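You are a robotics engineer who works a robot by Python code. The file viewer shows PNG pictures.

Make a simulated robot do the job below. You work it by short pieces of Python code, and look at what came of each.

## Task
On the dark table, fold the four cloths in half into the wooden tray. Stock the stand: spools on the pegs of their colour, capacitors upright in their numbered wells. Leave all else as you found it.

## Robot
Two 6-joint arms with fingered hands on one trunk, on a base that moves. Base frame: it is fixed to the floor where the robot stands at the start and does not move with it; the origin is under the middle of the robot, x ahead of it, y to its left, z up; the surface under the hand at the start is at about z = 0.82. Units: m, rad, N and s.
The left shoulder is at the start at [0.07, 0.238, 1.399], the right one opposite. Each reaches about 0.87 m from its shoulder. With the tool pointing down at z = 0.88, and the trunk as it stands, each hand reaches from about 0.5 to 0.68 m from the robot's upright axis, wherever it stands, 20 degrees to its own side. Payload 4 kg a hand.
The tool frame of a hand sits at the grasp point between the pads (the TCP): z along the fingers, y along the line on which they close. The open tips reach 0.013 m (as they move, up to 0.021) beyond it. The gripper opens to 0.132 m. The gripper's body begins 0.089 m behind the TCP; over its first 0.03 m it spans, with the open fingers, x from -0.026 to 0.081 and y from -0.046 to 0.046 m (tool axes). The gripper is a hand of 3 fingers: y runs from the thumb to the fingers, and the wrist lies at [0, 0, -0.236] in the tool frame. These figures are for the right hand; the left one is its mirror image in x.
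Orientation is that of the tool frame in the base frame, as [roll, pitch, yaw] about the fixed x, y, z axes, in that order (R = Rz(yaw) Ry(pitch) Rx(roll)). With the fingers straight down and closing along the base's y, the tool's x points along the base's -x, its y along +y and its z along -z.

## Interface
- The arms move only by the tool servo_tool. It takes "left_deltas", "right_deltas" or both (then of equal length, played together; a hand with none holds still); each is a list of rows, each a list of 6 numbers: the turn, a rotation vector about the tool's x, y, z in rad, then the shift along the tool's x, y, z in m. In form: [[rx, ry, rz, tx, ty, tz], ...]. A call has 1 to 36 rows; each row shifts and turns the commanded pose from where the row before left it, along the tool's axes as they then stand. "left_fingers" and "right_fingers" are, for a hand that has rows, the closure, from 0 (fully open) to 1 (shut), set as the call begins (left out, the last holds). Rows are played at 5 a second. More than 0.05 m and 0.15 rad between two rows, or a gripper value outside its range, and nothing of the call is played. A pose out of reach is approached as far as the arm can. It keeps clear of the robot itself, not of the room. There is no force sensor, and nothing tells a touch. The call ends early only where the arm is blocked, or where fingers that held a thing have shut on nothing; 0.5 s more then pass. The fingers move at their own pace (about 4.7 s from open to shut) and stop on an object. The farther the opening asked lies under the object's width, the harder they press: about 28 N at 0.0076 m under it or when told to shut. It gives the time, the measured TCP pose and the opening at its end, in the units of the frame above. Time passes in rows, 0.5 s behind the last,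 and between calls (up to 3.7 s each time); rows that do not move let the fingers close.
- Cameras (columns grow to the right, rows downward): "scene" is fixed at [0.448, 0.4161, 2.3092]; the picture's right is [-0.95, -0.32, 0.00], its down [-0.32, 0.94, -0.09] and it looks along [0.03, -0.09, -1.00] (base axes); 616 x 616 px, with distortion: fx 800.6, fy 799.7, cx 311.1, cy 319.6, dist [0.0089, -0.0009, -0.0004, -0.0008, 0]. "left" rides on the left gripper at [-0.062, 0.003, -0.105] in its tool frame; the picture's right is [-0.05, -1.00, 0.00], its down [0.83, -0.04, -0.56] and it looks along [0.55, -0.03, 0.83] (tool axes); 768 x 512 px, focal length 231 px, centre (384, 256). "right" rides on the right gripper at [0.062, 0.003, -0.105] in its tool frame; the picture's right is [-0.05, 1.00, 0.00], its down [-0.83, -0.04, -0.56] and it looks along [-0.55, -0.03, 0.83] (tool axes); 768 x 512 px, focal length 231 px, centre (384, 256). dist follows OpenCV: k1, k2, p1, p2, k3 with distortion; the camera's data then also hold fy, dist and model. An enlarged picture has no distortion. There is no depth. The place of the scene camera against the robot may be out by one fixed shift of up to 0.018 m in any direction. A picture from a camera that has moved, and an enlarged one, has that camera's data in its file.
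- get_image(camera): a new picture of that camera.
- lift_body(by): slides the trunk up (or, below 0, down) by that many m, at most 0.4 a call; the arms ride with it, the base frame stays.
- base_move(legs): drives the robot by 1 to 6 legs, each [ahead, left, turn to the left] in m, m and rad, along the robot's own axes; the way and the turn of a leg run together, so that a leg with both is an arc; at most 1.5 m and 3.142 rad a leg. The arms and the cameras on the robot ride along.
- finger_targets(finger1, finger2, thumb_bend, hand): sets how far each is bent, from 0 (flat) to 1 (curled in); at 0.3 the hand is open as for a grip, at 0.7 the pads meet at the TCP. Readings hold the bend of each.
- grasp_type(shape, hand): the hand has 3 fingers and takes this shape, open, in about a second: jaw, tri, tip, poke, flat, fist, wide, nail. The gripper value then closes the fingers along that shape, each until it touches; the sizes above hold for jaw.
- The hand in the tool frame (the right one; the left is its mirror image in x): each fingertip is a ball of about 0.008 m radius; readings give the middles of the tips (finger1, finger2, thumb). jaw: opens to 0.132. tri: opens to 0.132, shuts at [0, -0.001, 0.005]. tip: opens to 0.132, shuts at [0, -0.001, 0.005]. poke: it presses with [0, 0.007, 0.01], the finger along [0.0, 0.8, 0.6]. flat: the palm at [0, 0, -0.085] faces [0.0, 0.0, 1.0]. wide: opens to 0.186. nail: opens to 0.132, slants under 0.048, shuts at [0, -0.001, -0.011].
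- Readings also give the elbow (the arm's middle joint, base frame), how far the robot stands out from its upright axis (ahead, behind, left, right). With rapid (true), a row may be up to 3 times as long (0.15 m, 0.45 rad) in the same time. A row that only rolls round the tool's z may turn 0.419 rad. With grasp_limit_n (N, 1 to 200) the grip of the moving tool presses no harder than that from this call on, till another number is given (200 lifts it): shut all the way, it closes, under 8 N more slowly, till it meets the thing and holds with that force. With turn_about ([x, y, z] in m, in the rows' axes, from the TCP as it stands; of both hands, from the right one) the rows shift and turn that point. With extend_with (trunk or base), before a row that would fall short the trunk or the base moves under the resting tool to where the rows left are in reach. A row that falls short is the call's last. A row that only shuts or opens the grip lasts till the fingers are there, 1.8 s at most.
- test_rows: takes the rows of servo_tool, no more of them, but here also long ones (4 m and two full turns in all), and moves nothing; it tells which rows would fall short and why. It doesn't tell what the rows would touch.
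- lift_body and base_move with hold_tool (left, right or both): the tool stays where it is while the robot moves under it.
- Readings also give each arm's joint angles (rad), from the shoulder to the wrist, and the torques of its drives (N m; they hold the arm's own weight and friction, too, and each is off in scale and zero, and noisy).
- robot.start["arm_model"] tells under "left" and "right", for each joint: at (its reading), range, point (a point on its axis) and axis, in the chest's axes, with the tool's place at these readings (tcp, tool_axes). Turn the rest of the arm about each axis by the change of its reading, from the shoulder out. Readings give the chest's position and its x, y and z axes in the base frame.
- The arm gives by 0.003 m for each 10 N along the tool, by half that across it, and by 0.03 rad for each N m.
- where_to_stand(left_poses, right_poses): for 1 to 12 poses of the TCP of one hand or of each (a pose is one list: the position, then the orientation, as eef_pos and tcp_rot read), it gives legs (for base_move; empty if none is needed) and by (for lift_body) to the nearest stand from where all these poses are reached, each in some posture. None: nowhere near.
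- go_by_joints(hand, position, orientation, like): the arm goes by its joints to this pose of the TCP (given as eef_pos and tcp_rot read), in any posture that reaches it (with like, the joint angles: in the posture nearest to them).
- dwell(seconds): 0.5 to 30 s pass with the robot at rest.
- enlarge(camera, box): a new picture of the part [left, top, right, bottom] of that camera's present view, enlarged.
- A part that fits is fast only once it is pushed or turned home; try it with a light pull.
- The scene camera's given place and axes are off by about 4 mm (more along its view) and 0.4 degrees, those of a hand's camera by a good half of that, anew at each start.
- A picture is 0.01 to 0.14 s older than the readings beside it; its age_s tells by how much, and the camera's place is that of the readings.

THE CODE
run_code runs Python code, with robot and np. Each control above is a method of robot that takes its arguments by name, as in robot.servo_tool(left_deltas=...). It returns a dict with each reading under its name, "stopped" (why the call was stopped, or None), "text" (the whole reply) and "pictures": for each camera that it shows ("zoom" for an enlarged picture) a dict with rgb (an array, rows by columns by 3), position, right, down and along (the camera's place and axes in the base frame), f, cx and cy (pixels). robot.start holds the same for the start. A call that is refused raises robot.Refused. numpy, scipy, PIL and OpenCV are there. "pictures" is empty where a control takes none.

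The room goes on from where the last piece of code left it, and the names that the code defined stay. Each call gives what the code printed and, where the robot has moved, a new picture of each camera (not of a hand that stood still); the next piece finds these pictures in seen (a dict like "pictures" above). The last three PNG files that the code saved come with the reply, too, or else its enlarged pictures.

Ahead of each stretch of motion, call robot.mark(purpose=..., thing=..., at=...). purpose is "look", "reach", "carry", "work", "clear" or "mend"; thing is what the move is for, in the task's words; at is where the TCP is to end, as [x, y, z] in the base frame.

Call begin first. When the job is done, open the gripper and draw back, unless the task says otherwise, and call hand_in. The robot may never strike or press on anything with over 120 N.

Request:
begin()

```text
The code runs in /workdir/runs/start0.
t: 0.0
left_eef_pos: [0.2613, 0.8116, 1.0234]
left_tcp_rot: [3.142, -0.002, 3.142]
left_gripper_width: 0.132
left_shape: jaw
left_bend: [0.3, 0.3, 0.3]
left_fingertips: [[-0.0117, 0.0738, 0.0051], [0.0114, 0.0739, 0.0049], [-0.0001, -0.0744, 0.0037]]
left_joint angles: [-0.171, 1.393, 0.0, 0.7, 1.588, -1.325, 0.682]
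left_joint torques: [5.42, 18.56, -1.8, 0.18, 0.14, 0.06, 0.2]
left_elbow: [0.09, 0.553, 1.338]
right_eef_pos: [0.4325, -0.2377, 0.9018]
right_tcp_rot: [-3.138, -0.002, -3.142]
right_gripper_width: 0.132
right_shape: jaw
right_bend: [0.3, 0.3, 0.3]
right_fingertips: [[0.012, 0.0739, 0.0048], [-0.012, 0.0739, 0.0051], [-0.0001, -0.0756, 0.0043]]
right_joint angles: [0.061, 0.003, 0.0, 1.787, 0.003, -1.848, -1.571]
right_joint torques: [7.48, -0.12, 0.2, 5.45, -0.01, 0.01, 0.05]
right_elbow: [0.12, -0.239, 1.081]
trunk travel left (down, up): [-0.844, 0.096]
robot x, y, heading: [-0.0006, 0.0004, 0.002]
stands out: [0.47, 0.24, 0.9, 0.32]
chest position: [0.0021, 0.0023, 1.3985]
chest axes: [[1.0, 0.0, -0.0015], [0.0, 1.0, -0.0017], [0.0015, 0.0017, 1.0]]
at 0 s; pictures: scene, right, left
```

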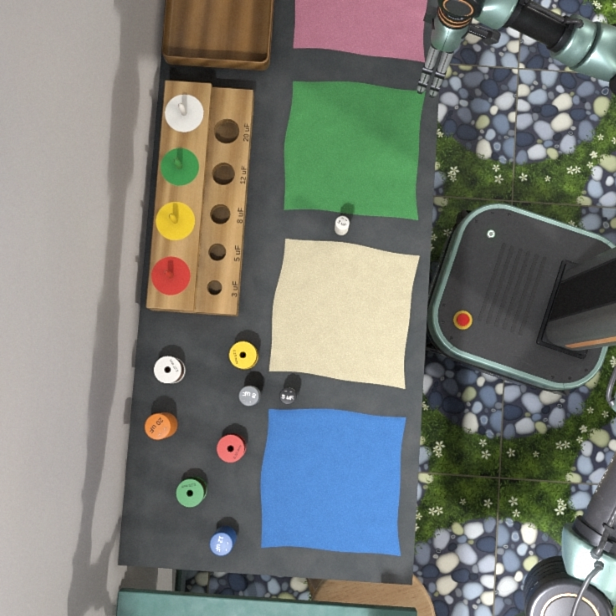

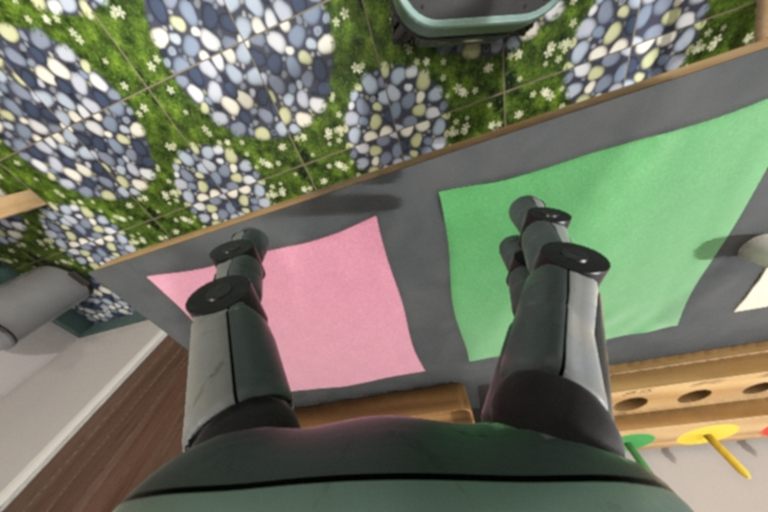

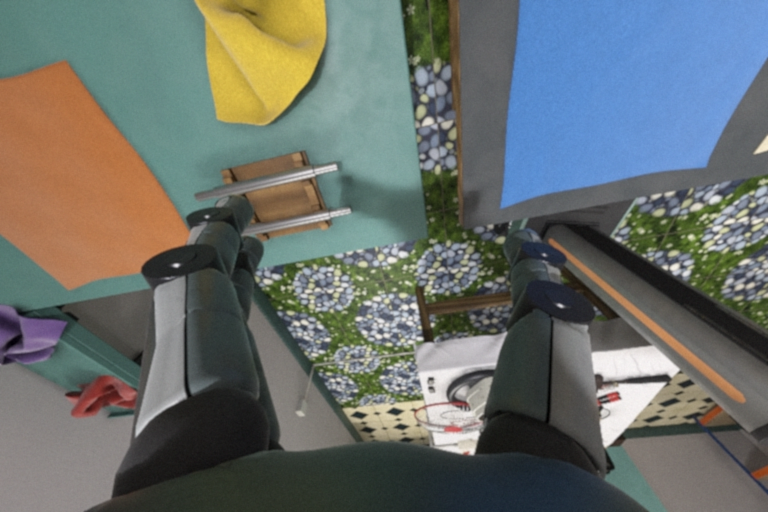

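```python
import numpy as np, cv2
from PIL import Image
print(robot.start.keys())
print(robot.start['arm_model'])
for k,v in robot.start['pictures'].items():
    print(k,{a:(b if a!='rgb' else b.shape) for a,b in v.items()})
Z={}
Z['a']=robot.enlarge(camera='scene',box=[130,60,330,330])
Z['b']=robot.enlarge(camera='scene',box=[120,320,340,580])
Z['c']=robot.enlarge(camera='scene',box=[140,0,460,240])
for k in Z:
    p=Z[k]['pictures']['zoom']; print({a:(b if a!='rgb' else b.shape) for a,b in p.items()})
print(Z['a']['text'])
```

```text
dict_keys(['stopped', 'text', 't', 'left_eef_pos', 'left_tcp_rot', 'left_gripper_width', 'left_shape', 'left_bend', 'left_fingertips', 'left_joint angles', 'left_joint torques', 'left_elbow', 'right_eef_pos', 'right_tcp_rot', 'right_gripper_width', 'right_shape', 'right_bend', 'right_fingertips', 'right_joint angles', 'right_joint torques', 'right_elbow', 'trunk travel left (down, up)', 'robot x, y, heading', 'stands out', 'chest position', 'chest axes', 'pictures', 'arm_model'])
{'left': {'at': [-0.17139, 1.3933, 0.0, 0.7004, 1.58842, -1.32418, 0.68277], 'range': [[-1.15192, 2.96706], [-0.40143, 2.56563], [0.0, 0.0], [0.03491, 2.51327], [-2.86234, 2.86234], [-2.00713, 2.00713], [-3.00197, 3.00197]], 'point': [[0.0679, 0.1656, 0.0008], [0.0679, 0.2354, 0.0009], [0.065, 0.33, -0.0157], [0.0878, 0.551, -0.0594], [0.1265, 0.646, -0.0832], [0.2579, 0.8075, -0.1348], [0.258, 0.8077, -0.1898]], 'axis': [[0.0, -1.0, -0.0017], [0.9856, 0.0003, -0.1691], [0.0, 0.0, 0.0], [-0.1664, -0.175, -0.9704], [-0.6124, -0.753, 0.2408], [0.7757, -0.6311, -0.0009], [-0.0014, -0.0032, 1.0]], 'slides': [False, False, False, False, False, False, False], 'tcp': [0.2582, 0.8082, -0.3712], 'tool_axes': [[-1.0, 0.0003, -0.0014], [0.0003, 1.0, 0.0032], [0.0014, 0.0032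, -1.0]]}, 'right': {'at': [0.06144, 0.00419, 0.0, 1.78809, 0.00279, -1.849, -1.57027], 'range': [[-1.15192, 2.96706], [-0.40143, 2.56563], [0.0, 0.0], [0.03491, 2.51327], [-2.86234, 2.86234], [-2.00713, 2.00713], [-3.00197, 3.00197]], 'point': [[0.0679, -0.1702, 0.0003], [0.0679, -0.24, 0.0001], [0.074, -0.2402, -0.0958], [0.1179, -0.2408, -0.3179], [0.2232, -0.2408, -0.3187], [0.4294, -0.2407, -0.2594], [0.4295, -0.2407, -0.3144]], 'axis': [[0.0, -1.0, -0.0017], [-0.998, 0.0001, -0.0629], [0.0, 0.0, 0.0], [-0.0003, -1.0, 0.0024], [0.961, 0.0004, 0.2766], [0.0005, -1.0, -0.0003], [0.0019, 0.0003, -1.0]], 'slides': [False, False, False, False, False, False, False], 'tcp': [0.4298, -0.2406, -0.4957], 'tool_axes': [[-1.0, 0.0, -0.0019], [0.0, 1.0, 0.0003], [0.0019, 0.0003, -1.0]]}}
scene {'position': array([0.448 , 0.4161, 2.3092]), 'right': array([-0.947 , -0.3211,  0.    ]), 'down': array([-0.3198,  0.9432, -0.0904]), 'along': array([ 0.029 , -0.0857, -0.9959]), 'f': 800.6, 'cx': 311.1, 'cy': 319.6, 'fy': 799.7, 'dist': array([ 0.0089, -0.0009, -0.0004, -0.0008,  0.    ]), 'model': 'radial', 'age_s': 0.039, 'rgb': (616, 616, 3)}
right {'position': array([ 0.371 , -0.2335,  1.007 ]), 'right': array([ 0.0526,  0.9986, -0.0026]), 'down': array([ 0.8314, -0.0424,  0.554 ]), 'along': array([ 0.5531, -0.0312, -0.8325]), 'f': 230.9, 'cx': 384.0, 'cy': 256.0, 'age_s': 0.044, 'rgb': (512, 768, 3)}
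left {'position': array([0.3241, 0.8143, 1.1284]), 'right': array([ 5.090e-02, -9.987e-01, -4.000e-04]), 'down': array([-0.8295, -0.0425,  0.5569]), 'along': array([-0.5562, -0.028 , -0.8306]), 'f': 230.9, 'cx': 384.0, 'cy': 256.0, 'age_s': 0.018, 'rgb': (512, 768, 3)}
{'position': array([0.448 , 0.4161, 2.3092]), 'right': array([-0.947 , -0.3211,  0.    ]), 'down': array([-0.3198,  0.9432, -0.0904]), 'along': array([ 0.029 , -0.0857, -0.9959]), 'f': 1826.4, 'cx': 492.6, 'cy': 592.1, 'age_s': 0.039, 'rgb': (616, 616, 3)}
{'position': array([0.448 , 0.4161, 2.3092]), 'right': array([-0.947 , -0.3211,  0.    ]), 'down': array([-0.3198,  0.9432, -0.0904]), 'along': array([ 0.029 , -0.0857, -0.9959]), 'f': 1895.6, 'cx': 499.7, 'cy': -1.1, 'age_s': 0.039, 'rgb': (616, 616, 3)}
{'position': array([0.448 , 0.4161, 2.3092]), 'right': array([-0.947 , -0.3211,  0.    ]), 'down': array([-0.3198,  0.9432, -0.0904]), 'along': array([ 0.029 , -0.0857, -0.9959]), 'f': 1542.3, 'cx': 329.1, 'cy': 618.3, 'age_s': 0.039, 'rgb': (616, 616, 3)}
2.28 times; it has an f, cx and cy of its own
at 0 s; pictures: 002_zoom.png, 003_zoom.png, 004_zoom.png
```

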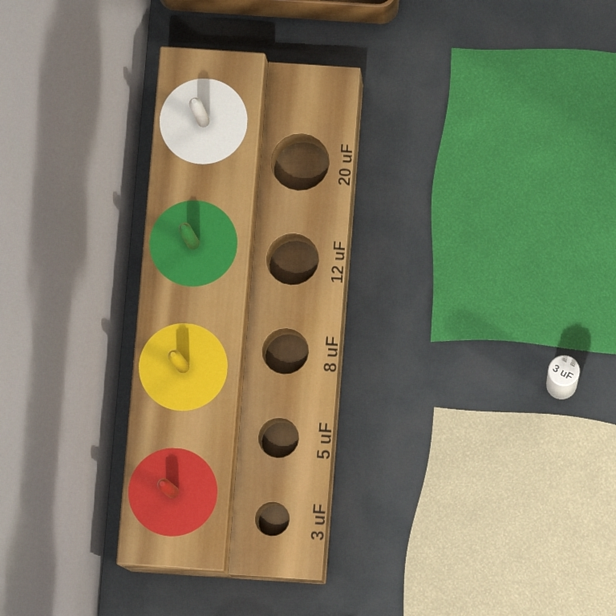

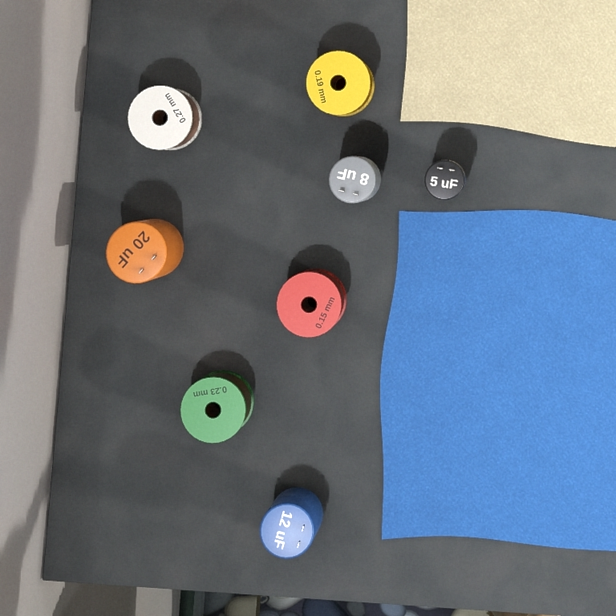

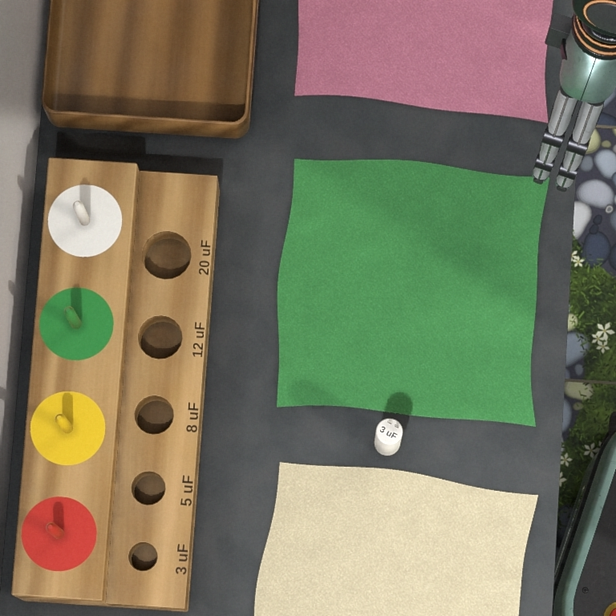

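```python
from scipy.spatial.transform import Rotation as Rot
def cam_R(p): return np.stack([p['right'],p['down'],p['along']],1)
def ray(p,u,v):
    fx=p['f']; fy=p.get('fy',fx)
    x=(u-p['cx'])/fx; y=(v-p['cy'])/fy
    if 'dist' in p and p['dist'] is not None:
        K=np.array([[fx,0,p['cx']],[0,fy,p['cy']],[0,0,1.]])
        x,y=cv2.undistortPoints(np.array([[[u,v]]],float),K,np.array(p['dist']))[0,0]
    d=cam_R(p)@np.array([x,y,1.]); return np.array(p['position']),d/np.linalg.norm(d)
def onz(p,u,v,z):
    o,d=ray(p,u,v); return o+d*(z-o[2])/d[2]
def proj(p,X):
    X=np.atleast_2d(X); c=(X-p['position'])@cam_R(p)
    x=c[:,0]/c[:,2]; y=c[:,1]/c[:,2]
    if 'dist' in p and p['dist'] is not None:
        k1,k2,p1,p2,k3=p['dist']; r2=x*x+y*y; f=1+k1*r2+k2*r2*r2+k3*r2**3
        x,y=x*f+2*p1*x*y+p2*(r2+2*x*x), y*f+p1*(r2+2*y*y)+2*p2*x*y
    uv=np.stack([p['f']*x+p['cx'],p.get('fy',p['f'])*y+p['cy']],1)
    uv[c[:,2]<=0.01]=-1e4
    return uv
def tri(obs):
    A=np.zeros((3,3));b=np.zeros(3);rs=[]
    for p,u,v in obs:
        o,d=ray(p,u,v);M=np.eye(3)-np.outer(d,d);A+=M;b+=M@o;rs.append((o,d,M))
    X=np.linalg.solve(A,b);return X,[np.linalg.norm(M@(X-o)) for o,d,M in rs]
P0=robot.start['pictures']; S0=P0['scene']
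np.set_printoptions(precision=4,suppress=True)
for n,(u,v) in dict(t_far_l=(119,564),t_near_l=(413,583),t_near_r=(436,110),t_far_r=(161,70)).items(): print(n,onz(S0,u,v,0.82))
for n,cs in dict(blue=[(269,409),(406,417),(401,555),(262,547)],cream=[(285,239),(420,255),(405,388),(270,371)],green=[(292,81),(424,91),(418,220),(284,209)],pink=[(293,47),(425,60)]).items():
    print(n,[onz(S0,u,v,0.82)[:2] for u,v in cs])
R0=P0['right']
print('right cam green',[onz(R0,u,v,0.82)[:2] for u,v in [(440,191),(469,361),(677,325)]])
print('right cam pink',[onz(R0,u,v,0.82)[:2] for u,v in [(376,216),(424,371),(148,276)]])
print(tri([(S0,292,81),(R0,469,361)]),tri([(S0,293,47),(R0,424,371)]),tri([(S0,284,209),(R0,677,325)]),tri([(S0,425,60),(R0,376,216)]))
L0=P0['left']
print(tri([(S0,401,555),(L0,502,207)]),tri([(S0,406,417),(L0,708,167)]),tri([(S0,413,583),(L0,464,227)]))
Image.fromarray(R0['rgb']).resize((1536,1024),Image.LANCZOS).save('r.png')
```

```text
t_far_l [0.6781 0.8222 0.82  ]
t_near_l [0.1622 0.6832 0.82  ]
t_near_r [ 0.3945 -0.1702  0.82  ]
t_far_r [ 0.9185 -0.0755  0.82  ]
blue [array([0.5117, 0.4703]), array([0.2672, 0.403 ]), array([0.1983, 0.643 ]), array([0.4423, 0.7106])]
cream [array([0.587 , 0.1591]), array([0.3365, 0.1065]), array([0.2856, 0.3528]), array([0.5328, 0.4033])]
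green [array([ 0.6736, -0.1359]), array([ 0.4278, -0.1984]), array([0.3608, 0.044 ]), array([0.6074, 0.1053])]
pink [array([ 0.6936, -0.2004]), array([ 0.4449, -0.2574])]
right cam green [array([ 0.4337, -0.1914]), array([ 0.6767, -0.1315]), array([0.6133, 0.1078])]
right cam pink [array([ 0.453 , -0.2453]), array([ 0.6987, -0.193 ]), array([ 0.5077, -0.486 ])]
(array([ 0.6726, -0.1338,  0.8231]), [np.float64(0.0009836828837926335), np.float64(0.000983682883792703)]) (array([ 0.6918, -0.1959,  0.8253]), [np.float64(0.0022582306203919058), np.float64(0.00225823062039184)]) (array([0.6088, 0.1047, 0.8219]), [np.float64(0.0018755231234123184), np.float64(0.0018755231234122217)]) (array([ 0.4439, -0.2451,  0.844 ]), [np.float64(0.0017688863040706319), np.float64(0.0017688863040708717)])
(array([0.2029, 0.6418, 0.8176]), [np.float64(0.005154270182441896), np.float64(0.005154270182441845)]) (array([0.2719, 0.4029, 0.8243]), [np.float64(0.004146169317580901), np.float64(0.0041461693175808695)]) (array([0.1637, 0.6836, 0.8053]), [np.float64(0.004673663625418224), np.float64(0.004673663625418229)])
at 0 s; pictures: r.png
```

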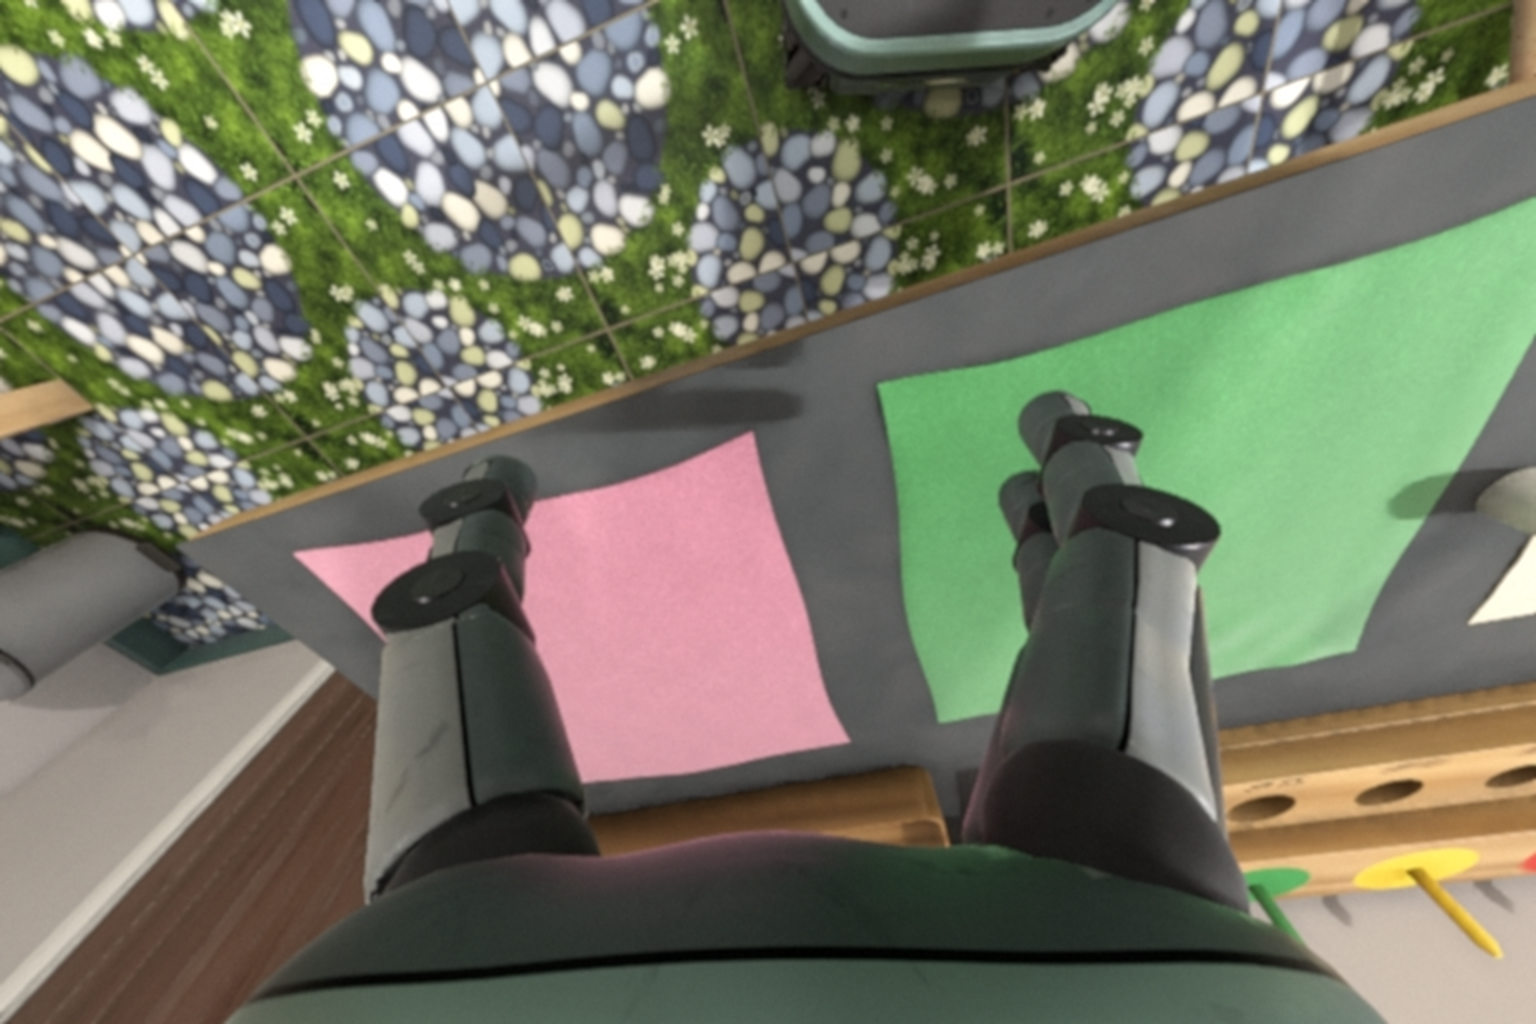

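```python
TH=np.deg2rad(15.2)
RT=Rot.from_euler('z',TH).as_matrix()
def T2B(p): return RT@np.array(p,float)
def B2T(p): return RT.T@np.array(p,float)
def rect(p,z,xr=(0.2,1.0),yr=(-0.8,0.8),res=0.001,grid=0.1):
    # picture: up = +x_t, left = +y_t
    xs=np.arange(xr[1],xr[0],-res); ys=np.arange(yr[1],yr[0],-res)
    Y,X=np.meshgrid(ys,xs)
    P=np.stack([X.ravel(),Y.ravel(),np.full(X.size,z)],1)@RT.T
    uv=proj(p,P).astype(np.float32)
    im=cv2.remap(p['rgb'],uv[:,0].reshape(X.shape),uv[:,1].reshape(X.shape),cv2.INTER_CUBIC)
    if grid:
        ov=im.copy()
        for x in np.arange(np.ceil(xr[0]/grid-1e-6)*grid,xr[1],grid):
            r=int(round((xr[1]-x)/res)); cv2.line(ov,(0,r),(im.shape[1],r),(255,255,0),1); cv2.putText(im,'%.2f'%x,(2,r-2),0,0.45,(255,0,255),1);cv2.putText(ov,'%.2f'%x,(2,r-2),0,0.45,(255,0,255),1)
        for y in np.arange(np.ceil(yr[0]/grid-1e-6)*grid,yr[1],grid):
            c=int(round((yr[1]-y)/res)); cv2.line(ov,(c,0),(c,im.shape[0]),(255,255,0),1); cv2.putText(im,'%.2f'%y,(c+2,12),0,0.45,(255,0,255),1);cv2.putText(ov,'%.2f'%y,(c+2,12),0,0.45,(255,0,255),1)
        im=cv2.addWeighted(im,0.65,ov,0.35,0)
    return im
def save(im,n): Image.fromarray(im).save(n)
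save(rect(S0,0.82,xr=(0.1,1.0),yr=(-0.7,0.9)),'s.png')
save(rect(R0,0.82,xr=(0.1,1.0),yr=(-0.9,0.4)),'r.png')
save(rect(R0,0.0,xr=(-0.6,1.2),yr=(-1.8,0.9),res=0.002,grid=0.2),'rf.png')
```

```text
at 0 s; pictures: s.png, r.png, rf.png
```

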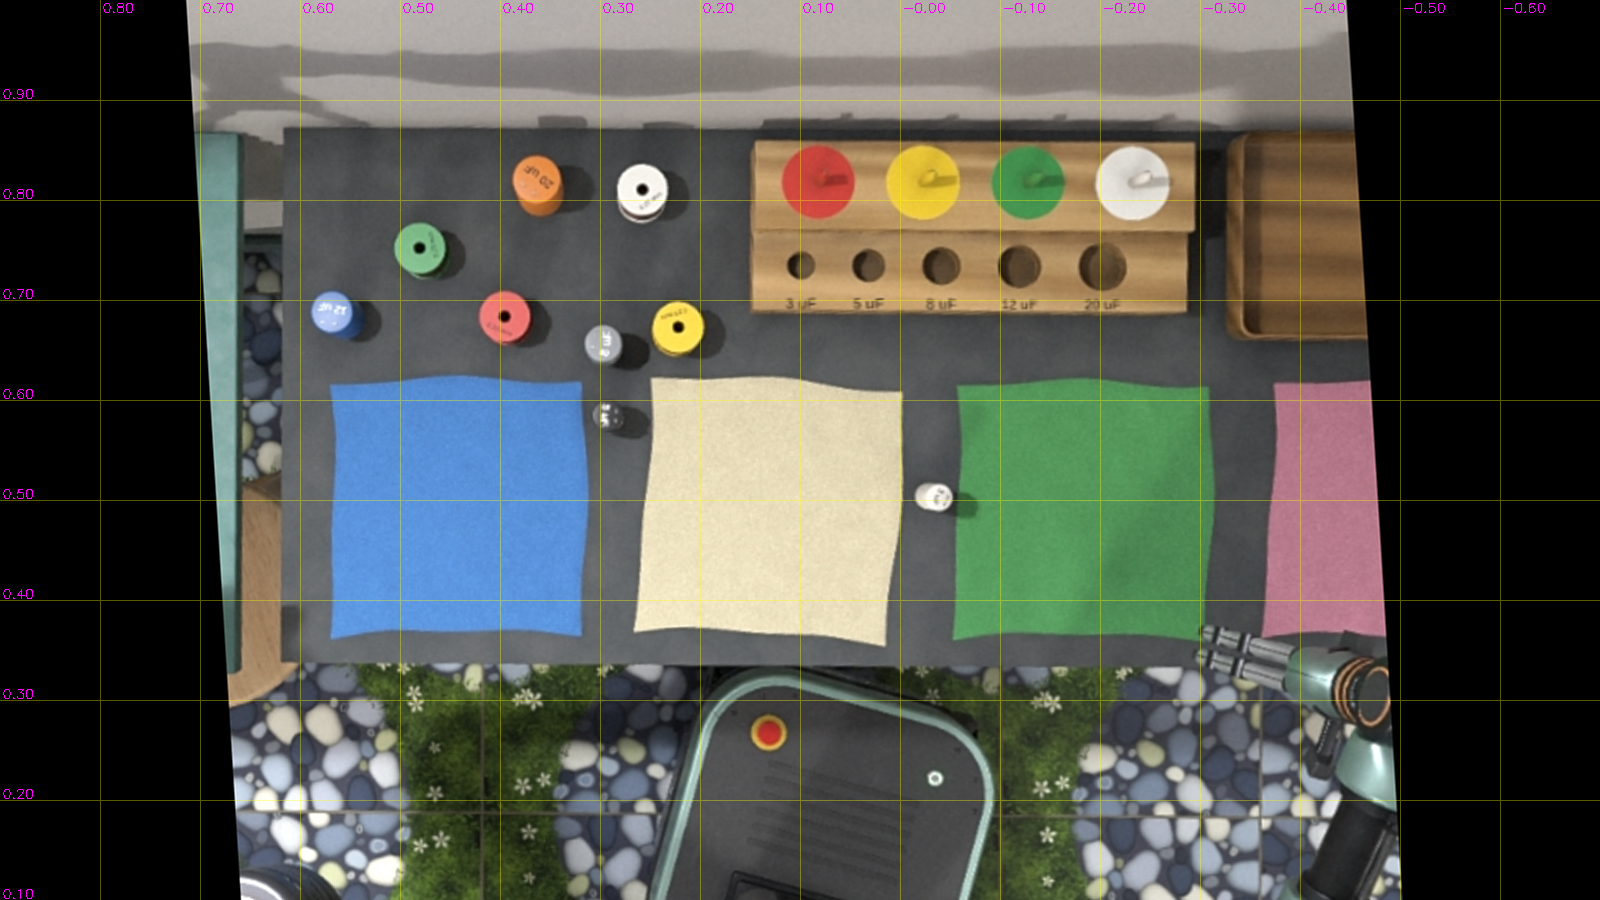

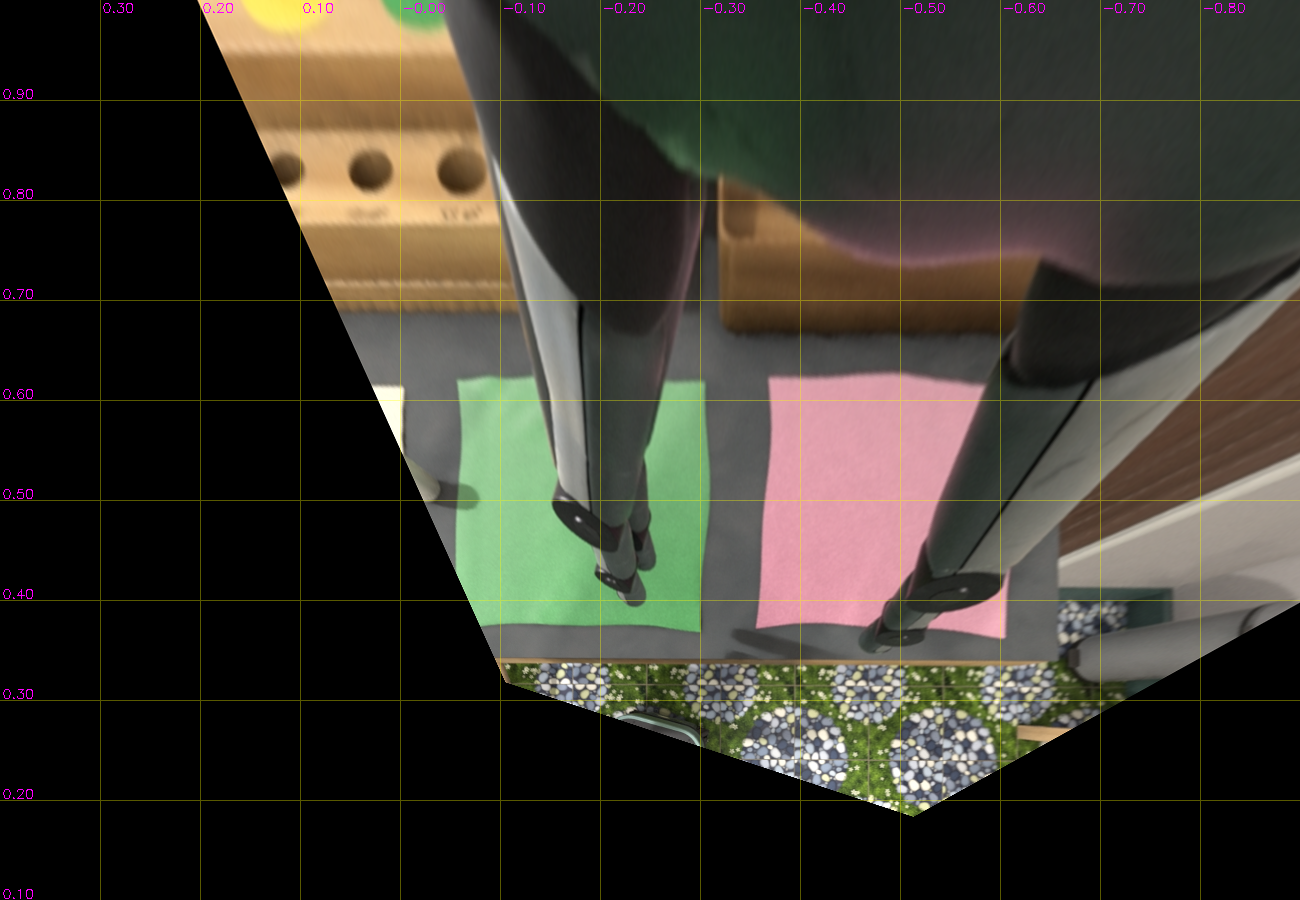

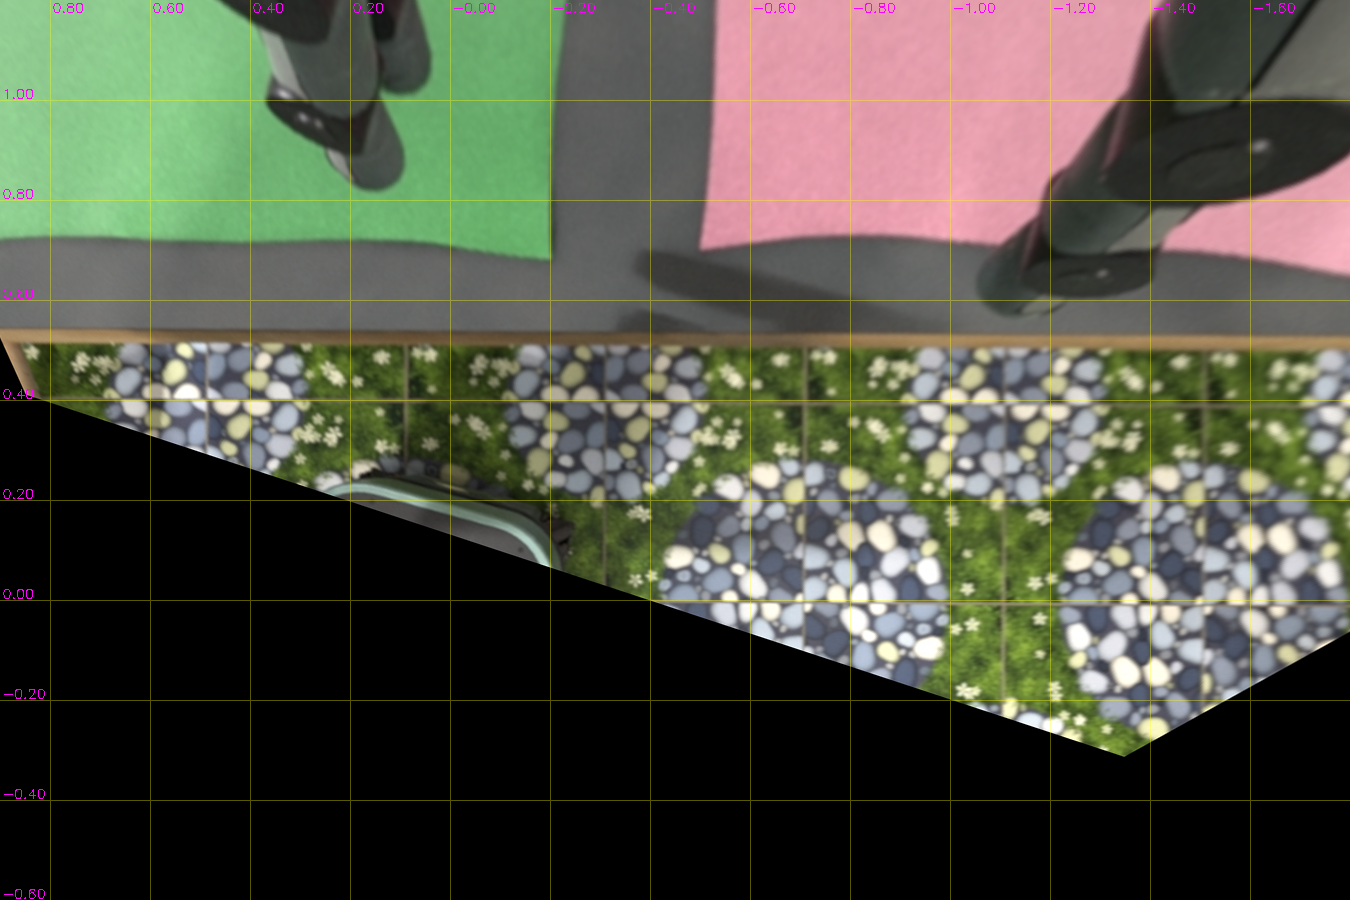

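```python
save(rect(L0,0.82,xr=(-1.2,0.8),yr=(-0.5,1.7),res=0.002,grid=0.2),'l1.png')
save(rect(L0,0.0,xr=(-1.4,1.0),yr=(-0.8,1.7),res=0.002,grid=0.2),'l2.png')
save(rect(S0,0.0,xr=(-0.5,0.8),yr=(-1.0,1.1),res=0.002,grid=0.1),'l3.png')
```

```text
at 0 s; pictures: l1.png, l2.png, l3.png
```

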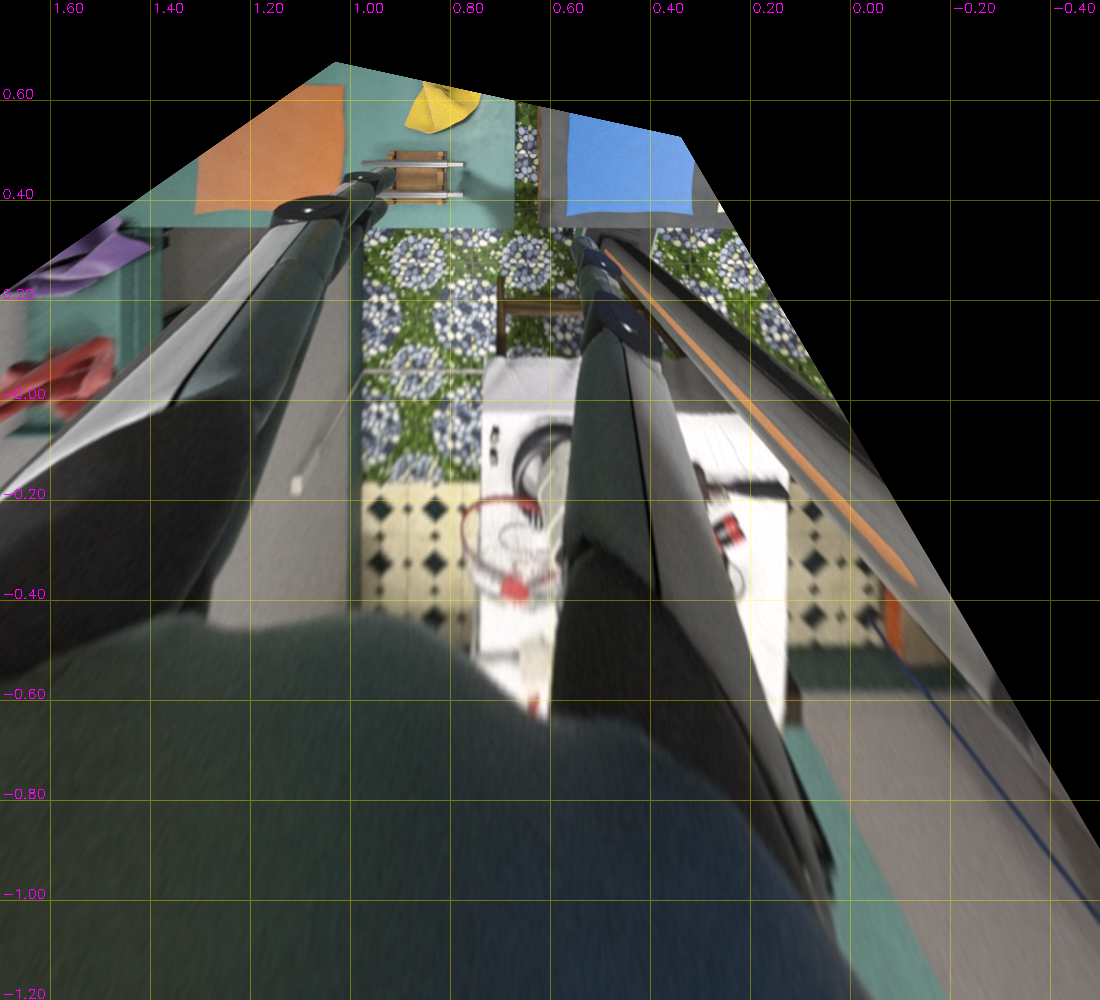

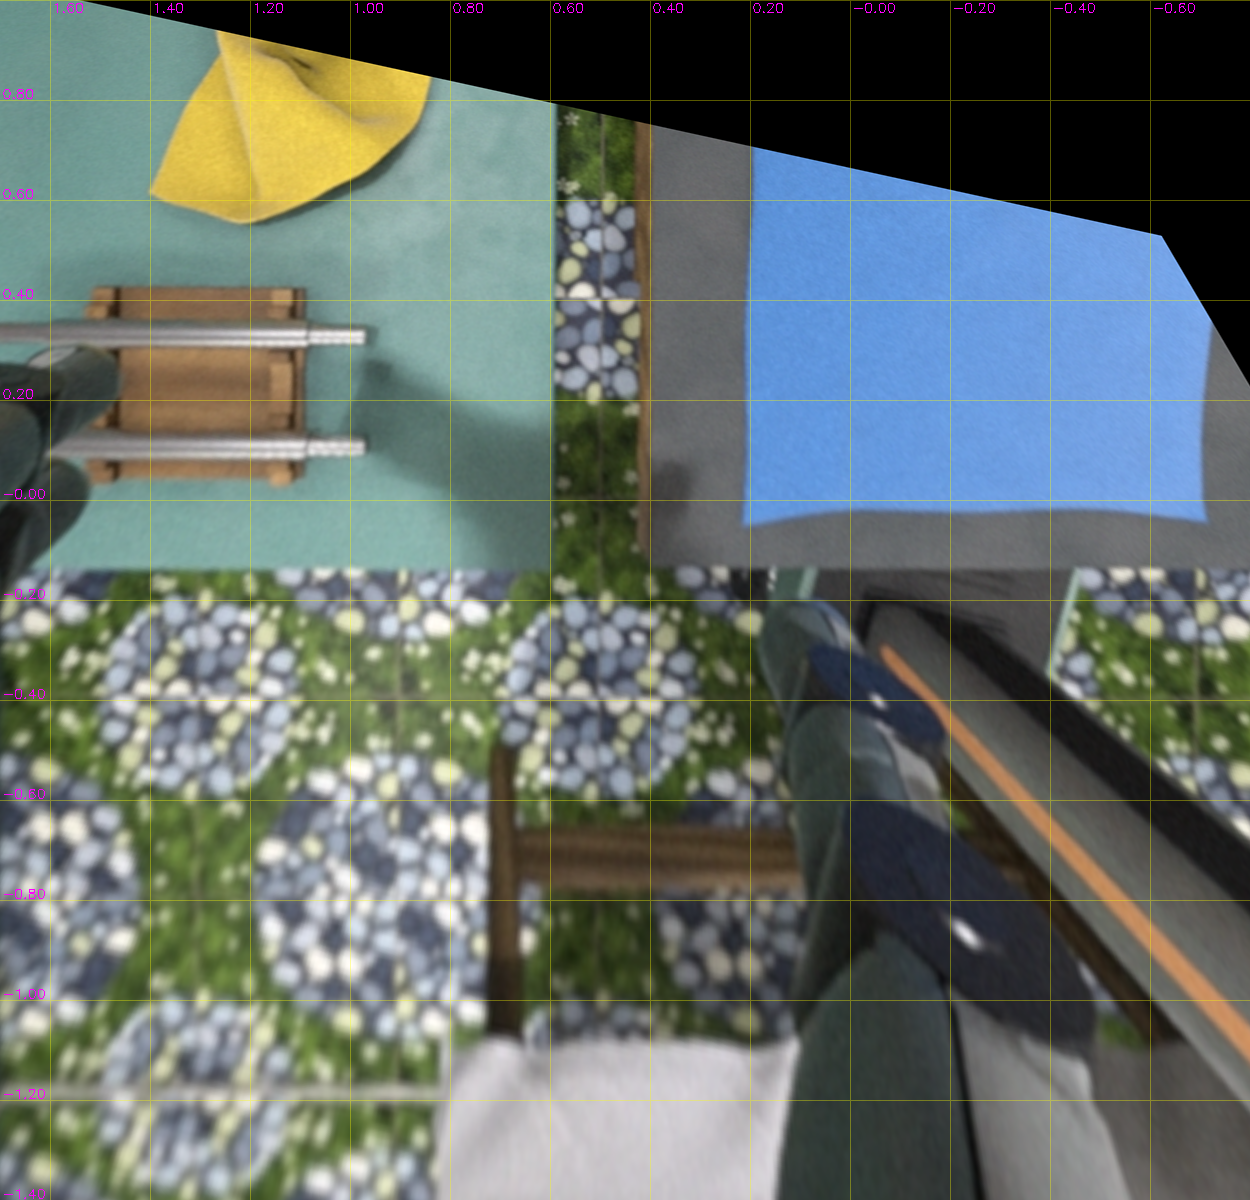

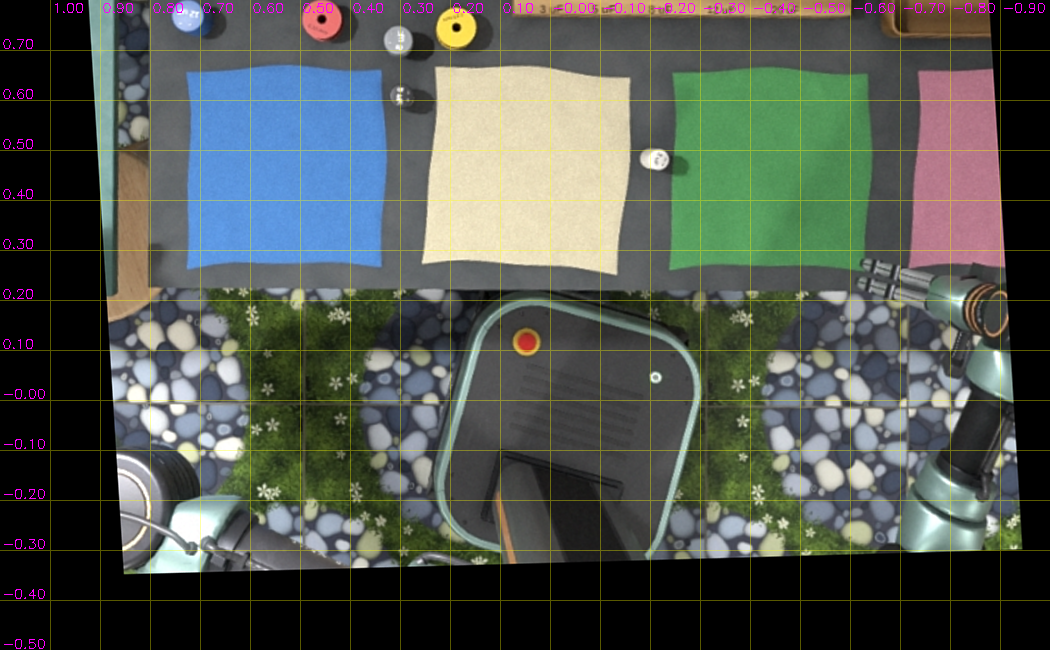

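```python
a=robot.enlarge(camera='left',box=[380,150,768,460])
b=robot.enlarge(camera='right',box=[0,130,260,400])
c=robot.enlarge(camera='scene',box=[400,380,616,616])
```

```text
at 0 s; pictures: 005_zoom.png, 006_zoom.png, 007_zoom.png
```

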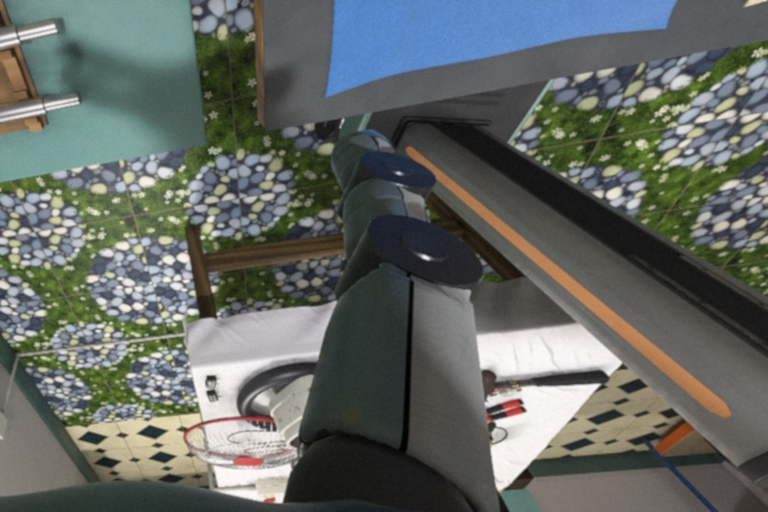

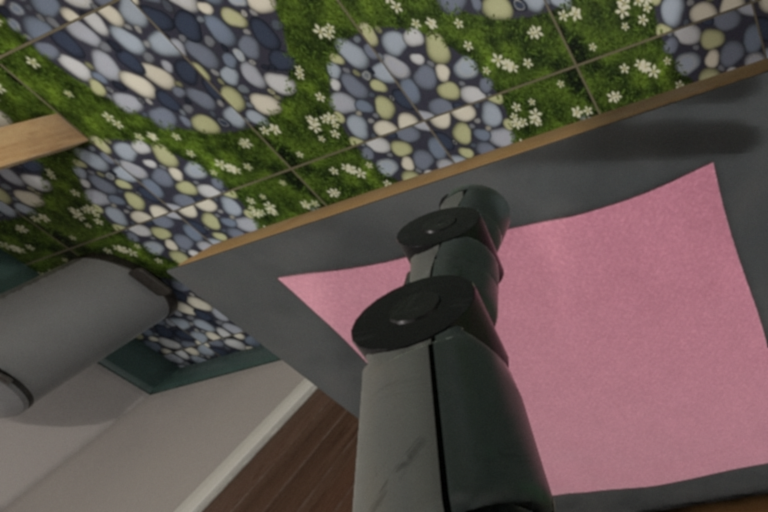

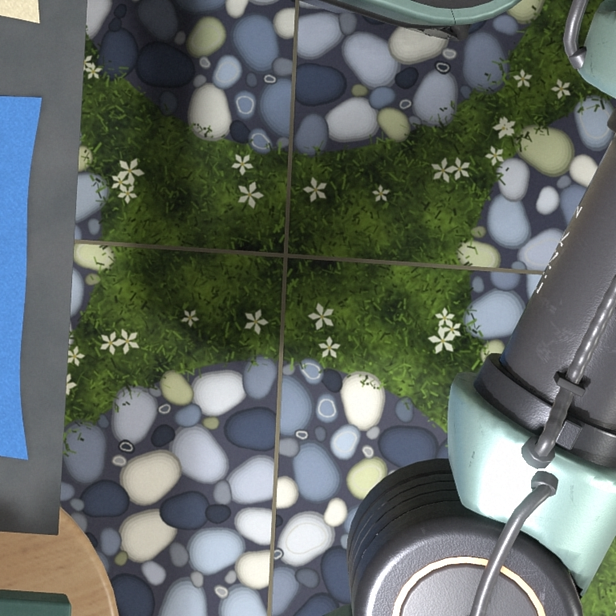

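```python
from scipy.optimize import least_squares
AM=robot.start['arm_model']
def fk(hand,q,full=False):
    m=AM[hand]; R=np.eye(3); t=np.zeros(3); pts=[]
    for i in range(7):
        p=np.array(m['point'][i]); pts.append(R@p+t)
        a=np.array(m['axis'][i])
        if np.linalg.norm(a)<0.5: continue
        Ri=Rot.from_rotvec(a/np.linalg.norm(a)*(q[i]-m['at'][i])).as_matrix()
        t=t+R@(p-Ri@p); R=R@Ri
    pos=R@np.array(m['tcp'])+t; Rt=R@np.array(m['tool_axes']).T
    return (pos,Rt,np.array(pts)) if full else (pos,Rt)
IDX=[0,1,3,4,5,6]
def ik(hand,pos,R,q0):
    rg=np.array(AM[hand]['range'])[IDX]
    def mk(x):
        q=np.zeros(7);q[IDX]=x;return q
    def f(x):
        p,Rt=fk(hand,mk(x)); return np.r_[p-pos,0.3*Rot.from_matrix(Rt@R.T).as_rotvec()]
    s=least_squares(f,np.clip(np.array(q0)[IDX],rg[:,0]+1e-3,rg[:,1]-1e-3),bounds=(rg[:,0],rg[:,1]),xtol=1e-6,ftol=1e-8)
    return mk(s.x),np.linalg.norm(s.fun)
def down(yaw,lean=0.0,side=0.0):
    # table axes. yaw 0: tool y along +y_t ; lean>0: fingertips point forward(+x); side>0: tips point to +y
    R0_=np.diag([-1.,1,-1])
    return Rot.from_euler('y',-lean).as_matrix()@Rot.from_euler('x',side).as_matrix()@Rot.from_euler('z',yaw).as_matrix()@R0_
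qR=np.array(AM['right']['at']); qL=np.array(AM['left']['at'])
print(fk('right',qR,True))
qn=np.array([0.06,0.0,0,1.79,0,-1.85,-1.57])
for zc in (1.40,1.30,1.2):
  print('chest z',zc)
  for yaw in (np.pi/2,-np.pi/2):
    for x in (0.3,0.35,0.4,0.5,0.6,0.65,0.7):
      out=[]
      for z in (0.825,0.98):
        q0=qn.copy(); q0[6]=-1.57-yaw*0.85
        q,e=ik('right',np.array([x,-0.10,z-zc]),down(yaw),q0); out.append((np.round(q[IDX],2),round(e,3)))
      print(round(yaw,2),x,out)
```

```text
(array([ 0.4298, -0.2406, -0.4957]), array([[-1.    ,  0.    ,  0.0019],
       [ 0.    ,  1.    ,  0.0003],
       [-0.0019,  0.0003, -1.    ]]), array([[ 0.0679, -0.1702,  0.0003],
       [ 0.0679, -0.24  ,  0.0001],
       [ 0.074 , -0.2402, -0.0958],
       [ 0.1179, -0.2408, -0.3179],
       [ 0.2232, -0.2408, -0.3187],
       [ 0.4294, -0.2407, -0.2594],
       [ 0.4295, -0.2407, -0.3144]]))
chest z 1.4
1.57 0.3 [(array([-0.23, -0.4 ,  1.65, -0.39, -1.48, -3.  ]), np.float64(0.068)), (array([-0.28, -0.14,  2.3 ,  0.11, -2.01, -3.  ]), np.float64(0.106))]
1.57 0.35 [(array([-0.1 , -0.4 ,  1.55, -0.41, -1.5 , -3.  ]), np.float64(0.05)), (array([-0.03, -0.32,  2.  , -0.15, -2.01, -3.  ]), np.float64(0.097))]
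1.57 0.4 [(array([ 0.02, -0.4 ,  1.44, -0.43, -1.51, -3.  ]), np.float64(0.033)), (array([ 0.17, -0.4 ,  1.77, -0.33, -2.01, -3.  ]), np.float64(0.077))]
1.57 0.5 [(array([ 0.32, -0.3 ,  1.13, -0.29, -1.48, -3.  ]), np.float64(0.005)), (array([ 0.41, -0.38,  1.46, -0.35, -1.92, -3.  ]), np.float64(0.034))]
1.57 0.6 [(array([ 0.9 , -0.22,  0.19, -0.15, -1.1 , -2.9 ]), np.float64(0.006)), (array([ 0.7 , -0.28,  1.05, -0.22, -1.77, -3.  ]), np.float64(0.0))]
1.57 0.65 [(array([ 0.93, -0.2 ,  0.19, -0.13, -1.06, -2.92]), np.float64(0.041)), (array([ 0.97, -0.23,  0.59, -0.13, -1.56, -2.95]), np.float64(0.0))]
1.57 0.7 [(array([ 0.96, -0.19,  0.19, -0.12, -1.02, -2.94]), np.float64(0.076)), (array([ 1.18, -0.21,  0.19, -0.08, -1.33, -2.93]), np.float64(0.027))]
-1.57 0.3 [(array([-0.33, -0.4 ,  1.82, -0.33, -1.49, -0.1 ]), np.float64(0.029)), (array([-0.24, -0.4 ,  2.24, -0.29, -2.01, -0.21]), np.float64(0.069))]
-1.57 0.35 [(array([-0.18, -0.4 ,  1.69, -0.37, -1.52, -0.05]), np.float64(0.016)), (array([-0.08, -0.4 ,  2.09, -0.33, -2.01, -0.17]), np.float64(0.056))]
-1.57 0.4 [(array([-0.04, -0.4 ,  1.56, -0.4 , -1.52,  0.01]), np.float64(0.001)), (array([ 0.08, -0.4 ,  1.92, -0.36, -2.01, -0.12]), np.float64(0.041))]
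-1.57 0.5 [(array([ 0.31, -0.3 ,  1.15, -0.28, -1.48,  0.12]), np.float64(0.0)), (array([ 0.35, -0.4 ,  1.58, -0.4 , -1.93, -0.  ]), np.float64(0.003))]
-1.57 0.6 [(array([ 0.9 , -0.22,  0.19, -0.15, -1.1 ,  0.24]), np.float64(0.006)), (array([ 0.7 , -0.28,  1.05, -0.22, -1.77,  0.14]), np.float64(0.0))]
-1.57 0.65 [(array([ 0.93, -0.2 ,  0.19, -0.13, -1.06,  0.22]), np.float64(0.041)), (array([ 0.96, -0.23,  0.59, -0.13, -1.57,  0.2 ]), np.float64(0.0))]
-1.57 0.7 [(array([ 0.96, -0.19,  0.19, -0.12, -1.02,  0.2 ]), np.float64(0.076)), (array([ 1.18, -0.21,  0.19, -0.08, -1.33,  0.21]), np.float64(0.027))]
chest z 1.3
1.57 0.3 [(array([-0.22, -0.24,  2.08, -0.05, -1.93, -3.  ]), np.float64(0.101)), (array([-0.34, -0.06,  2.51,  0.23, -2.01, -3.  ]), np.float64(0.135))]
1.57 0.35 [(array([-0.02, -0.4 ,  1.8 , -0.33, -1.86, -3.  ]), np.float64(0.085)), (array([-0.2 , -0.11,  2.4 ,  0.18, -2.01, -3.  ]), np.float64(0.136))]
1.57 0.4 [(array([ 0.11, -0.4 ,  1.66, -0.36, -1.84, -3.  ]), np.float64(0.065)), (array([ 0.18, -0.4 ,  1.92, -0.28, -2.01, -3.  ]), np.float64(0.123))]
1.57 0.5 [(array([ 0.36, -0.36,  1.37, -0.35, -1.77, -3.  ]), np.float64(0.025)), (array([ 0.51, -0.4 ,  1.53, -0.36, -2.01, -3.  ]), np.float64(0.067))]
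1.57 0.6 [(array([ 0.69, -0.26,  0.89, -0.2 , -1.6 , -2.98]), np.float64(0.0)), (array([ 0.8 , -0.31,  1.19, -0.23, -2.01, -3.  ]), np.float64(0.006))]
1.57 0.65 [(array([ 1.08, -0.22,  0.19, -0.11, -1.27, -2.92]), np.float64(0.005)), (array([ 0.99, -0.26,  0.85, -0.15, -1.85, -2.97]), np.float64(0.0))]
1.57 0.7 [(array([ 1.1 , -0.2 ,  0.19, -0.1 , -1.22, -2.93]), np.float64(0.041)), (array([ 1.34, -0.22,  0.19, -0.05, -1.51, -2.93]), np.float64(0.011))]
-1.57 0.3 [(array([-0.29, -0.4 ,  2.11, -0.29, -1.83, -0.18]), np.float64(0.057)), (array([-0.33, -0.4 ,  2.49, -0.22, -2.01, -0.26]), np.float64(0.114))]
-1.57 0.35 [(array([-0.13, -0.4 ,  1.97, -0.33, -1.85, -0.14]), np.float64(0.044)), (array([-0.12, -0.4 ,  2.3 , -0.28, -2.01, -0.22]), np.float64(0.108))]
-1.57 0.4 [(array([ 0.02, -0.4 ,  1.81, -0.36, -1.84, -0.08]), np.float64(0.029)), (array([ 0.07, -0.4 ,  2.09, -0.34, -2.01, -0.16]), np.float64(0.096))]
-1.57 0.5 [(array([ 0.3 , -0.37,  1.46, -0.36, -1.78,  0.04]), np.float64(0.0)), (array([ 0.43, -0.4 ,  1.66, -0.39, -2.01, -0.03]), np.float64(0.053))]
-1.57 0.6 [(array([ 0.69, -0.26,  0.89, -0.2 , -1.6 ,  0.16]), np.float64(0.0)), (array([ 0.79, -0.31,  1.21, -0.24, -2.01,  0.12]), np.float64(0.003))]
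-1.57 0.65 [(array([ 1.08, -0.22,  0.19, -0.11, -1.27,  0.23]), np.float64(0.005)), (array([ 0.99, -0.26,  0.85, -0.15, -1.85,  0.18]), np.float64(0.0))]
-1.57 0.7 [(array([ 1.1 , -0.2 ,  0.19, -0.1 , -1.22,  0.21]), np.float64(0.041)), (array([ 1.34, -0.22,  0.19, -0.05, -1.51,  0.21]), np.float64(0.011))]
chest z 1.2
1.57 0.3 [(array([-0.34, -0.08,  2.44,  0.19, -2.01, -3.  ]), np.float64(0.115)), (array([-0.24, -0.05,  2.51,  0.28, -2.01, -3.  ]), np.float64(0.195))]
1.57 0.35 [(array([-0.12, -0.2 ,  2.21,  0.04, -2.01, -3.  ]), np.float64(0.113)), (array([-0.17, -0.07,  2.51,  0.26, -2.01, -3.  ]), np.float64(0.188))]
1.57 0.4 [(array([ 0.17, -0.4 ,  1.83, -0.31, -2.01, -3.  ]), np.float64(0.093)), (array([ 0.01, -0.16,  2.35,  0.15, -2.01, -3.  ]), np.float64(0.186))]
1.57 0.5 [(array([ 0.46, -0.4 ,  1.51, -0.37, -2.01, -3.  ]), np.float64(0.042)), (array([ 0.65, -0.4 ,  1.51, -0.35, -2.01, -3.  ]), np.float64(0.127))]
1.57 0.6 [(array([ 0.73, -0.3 ,  1.13, -0.23, -1.88, -3.  ]), np.float64(0.003)), (array([ 1.13, -0.29,  0.85, -0.15, -2.01, -2.94]), np.float64(0.054))]
1.57 0.65 [(array([ 0.96, -0.25,  0.74, -0.14, -1.71, -2.96]), np.float64(0.0)), (array([ 1.17, -0.26,  0.82, -0.11, -2.01, -2.95]), np.float64(0.008))]
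1.57 0.7 [(array([ 1.25, -0.21,  0.19, -0.07, -1.41, -2.93]), np.float64(0.018)), (array([ 1.5 , -0.22,  0.19, -0.02, -1.68, -2.93]), np.float64(0.007))]
-1.57 0.3 [(array([-0.28, -0.4 ,  2.35, -0.26, -2.01, -0.24]), np.float64(0.085)), (array([-0.24, -0.4 ,  2.51, -0.21, -2.01, -0.26]), np.float64(0.182))]
-1.57 0.35 [(array([-0.1 , -0.4 ,  2.18, -0.31, -2.01, -0.19]), np.float64(0.075)), (array([-0.16, -0.4 ,  2.5 , -0.23, -2.01, -0.26]), np.float64(0.174))]
-1.57 0.4 [(array([ 0.07, -0.4 ,  2.  , -0.35, -2.01, -0.14]), np.float64(0.061)), (array([ 0.1 , -0.4 ,  2.23, -0.32, -2.01, -0.2 ]), np.float64(0.164))]
-1.57 0.5 [(array([ 0.39, -0.4 ,  1.63, -0.4 , -2.01, -0.02]), np.float64(0.015)), (array([ 0.55, -0.4 ,  1.68, -0.4 , -2.01, -0.03]), np.float64(0.121))]
-1.57 0.6 [(array([ 0.73, -0.3 ,  1.14, -0.23, -1.89,  0.13]), np.float64(0.0)), (array([ 1.13, -0.29,  0.85, -0.15, -2.01,  0.2 ]), np.float64(0.054))]
-1.57 0.65 [(array([ 0.96, -0.25,  0.74, -0.14, -1.71,  0.18]), np.float64(0.0)), (array([ 1.17, -0.26,  0.82, -0.11, -2.01,  0.19]), np.float64(0.008))]
-1.57 0.7 [(array([ 1.25, -0.21,  0.19, -0.07, -1.41,  0.21]), np.float64(0.018)), (array([ 1.5 , -0.22,  0.19, -0.02, -1.68,  0.22]), np.float64(0.007))]
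at 0 s; pictures: none, as the robot has not moved
```

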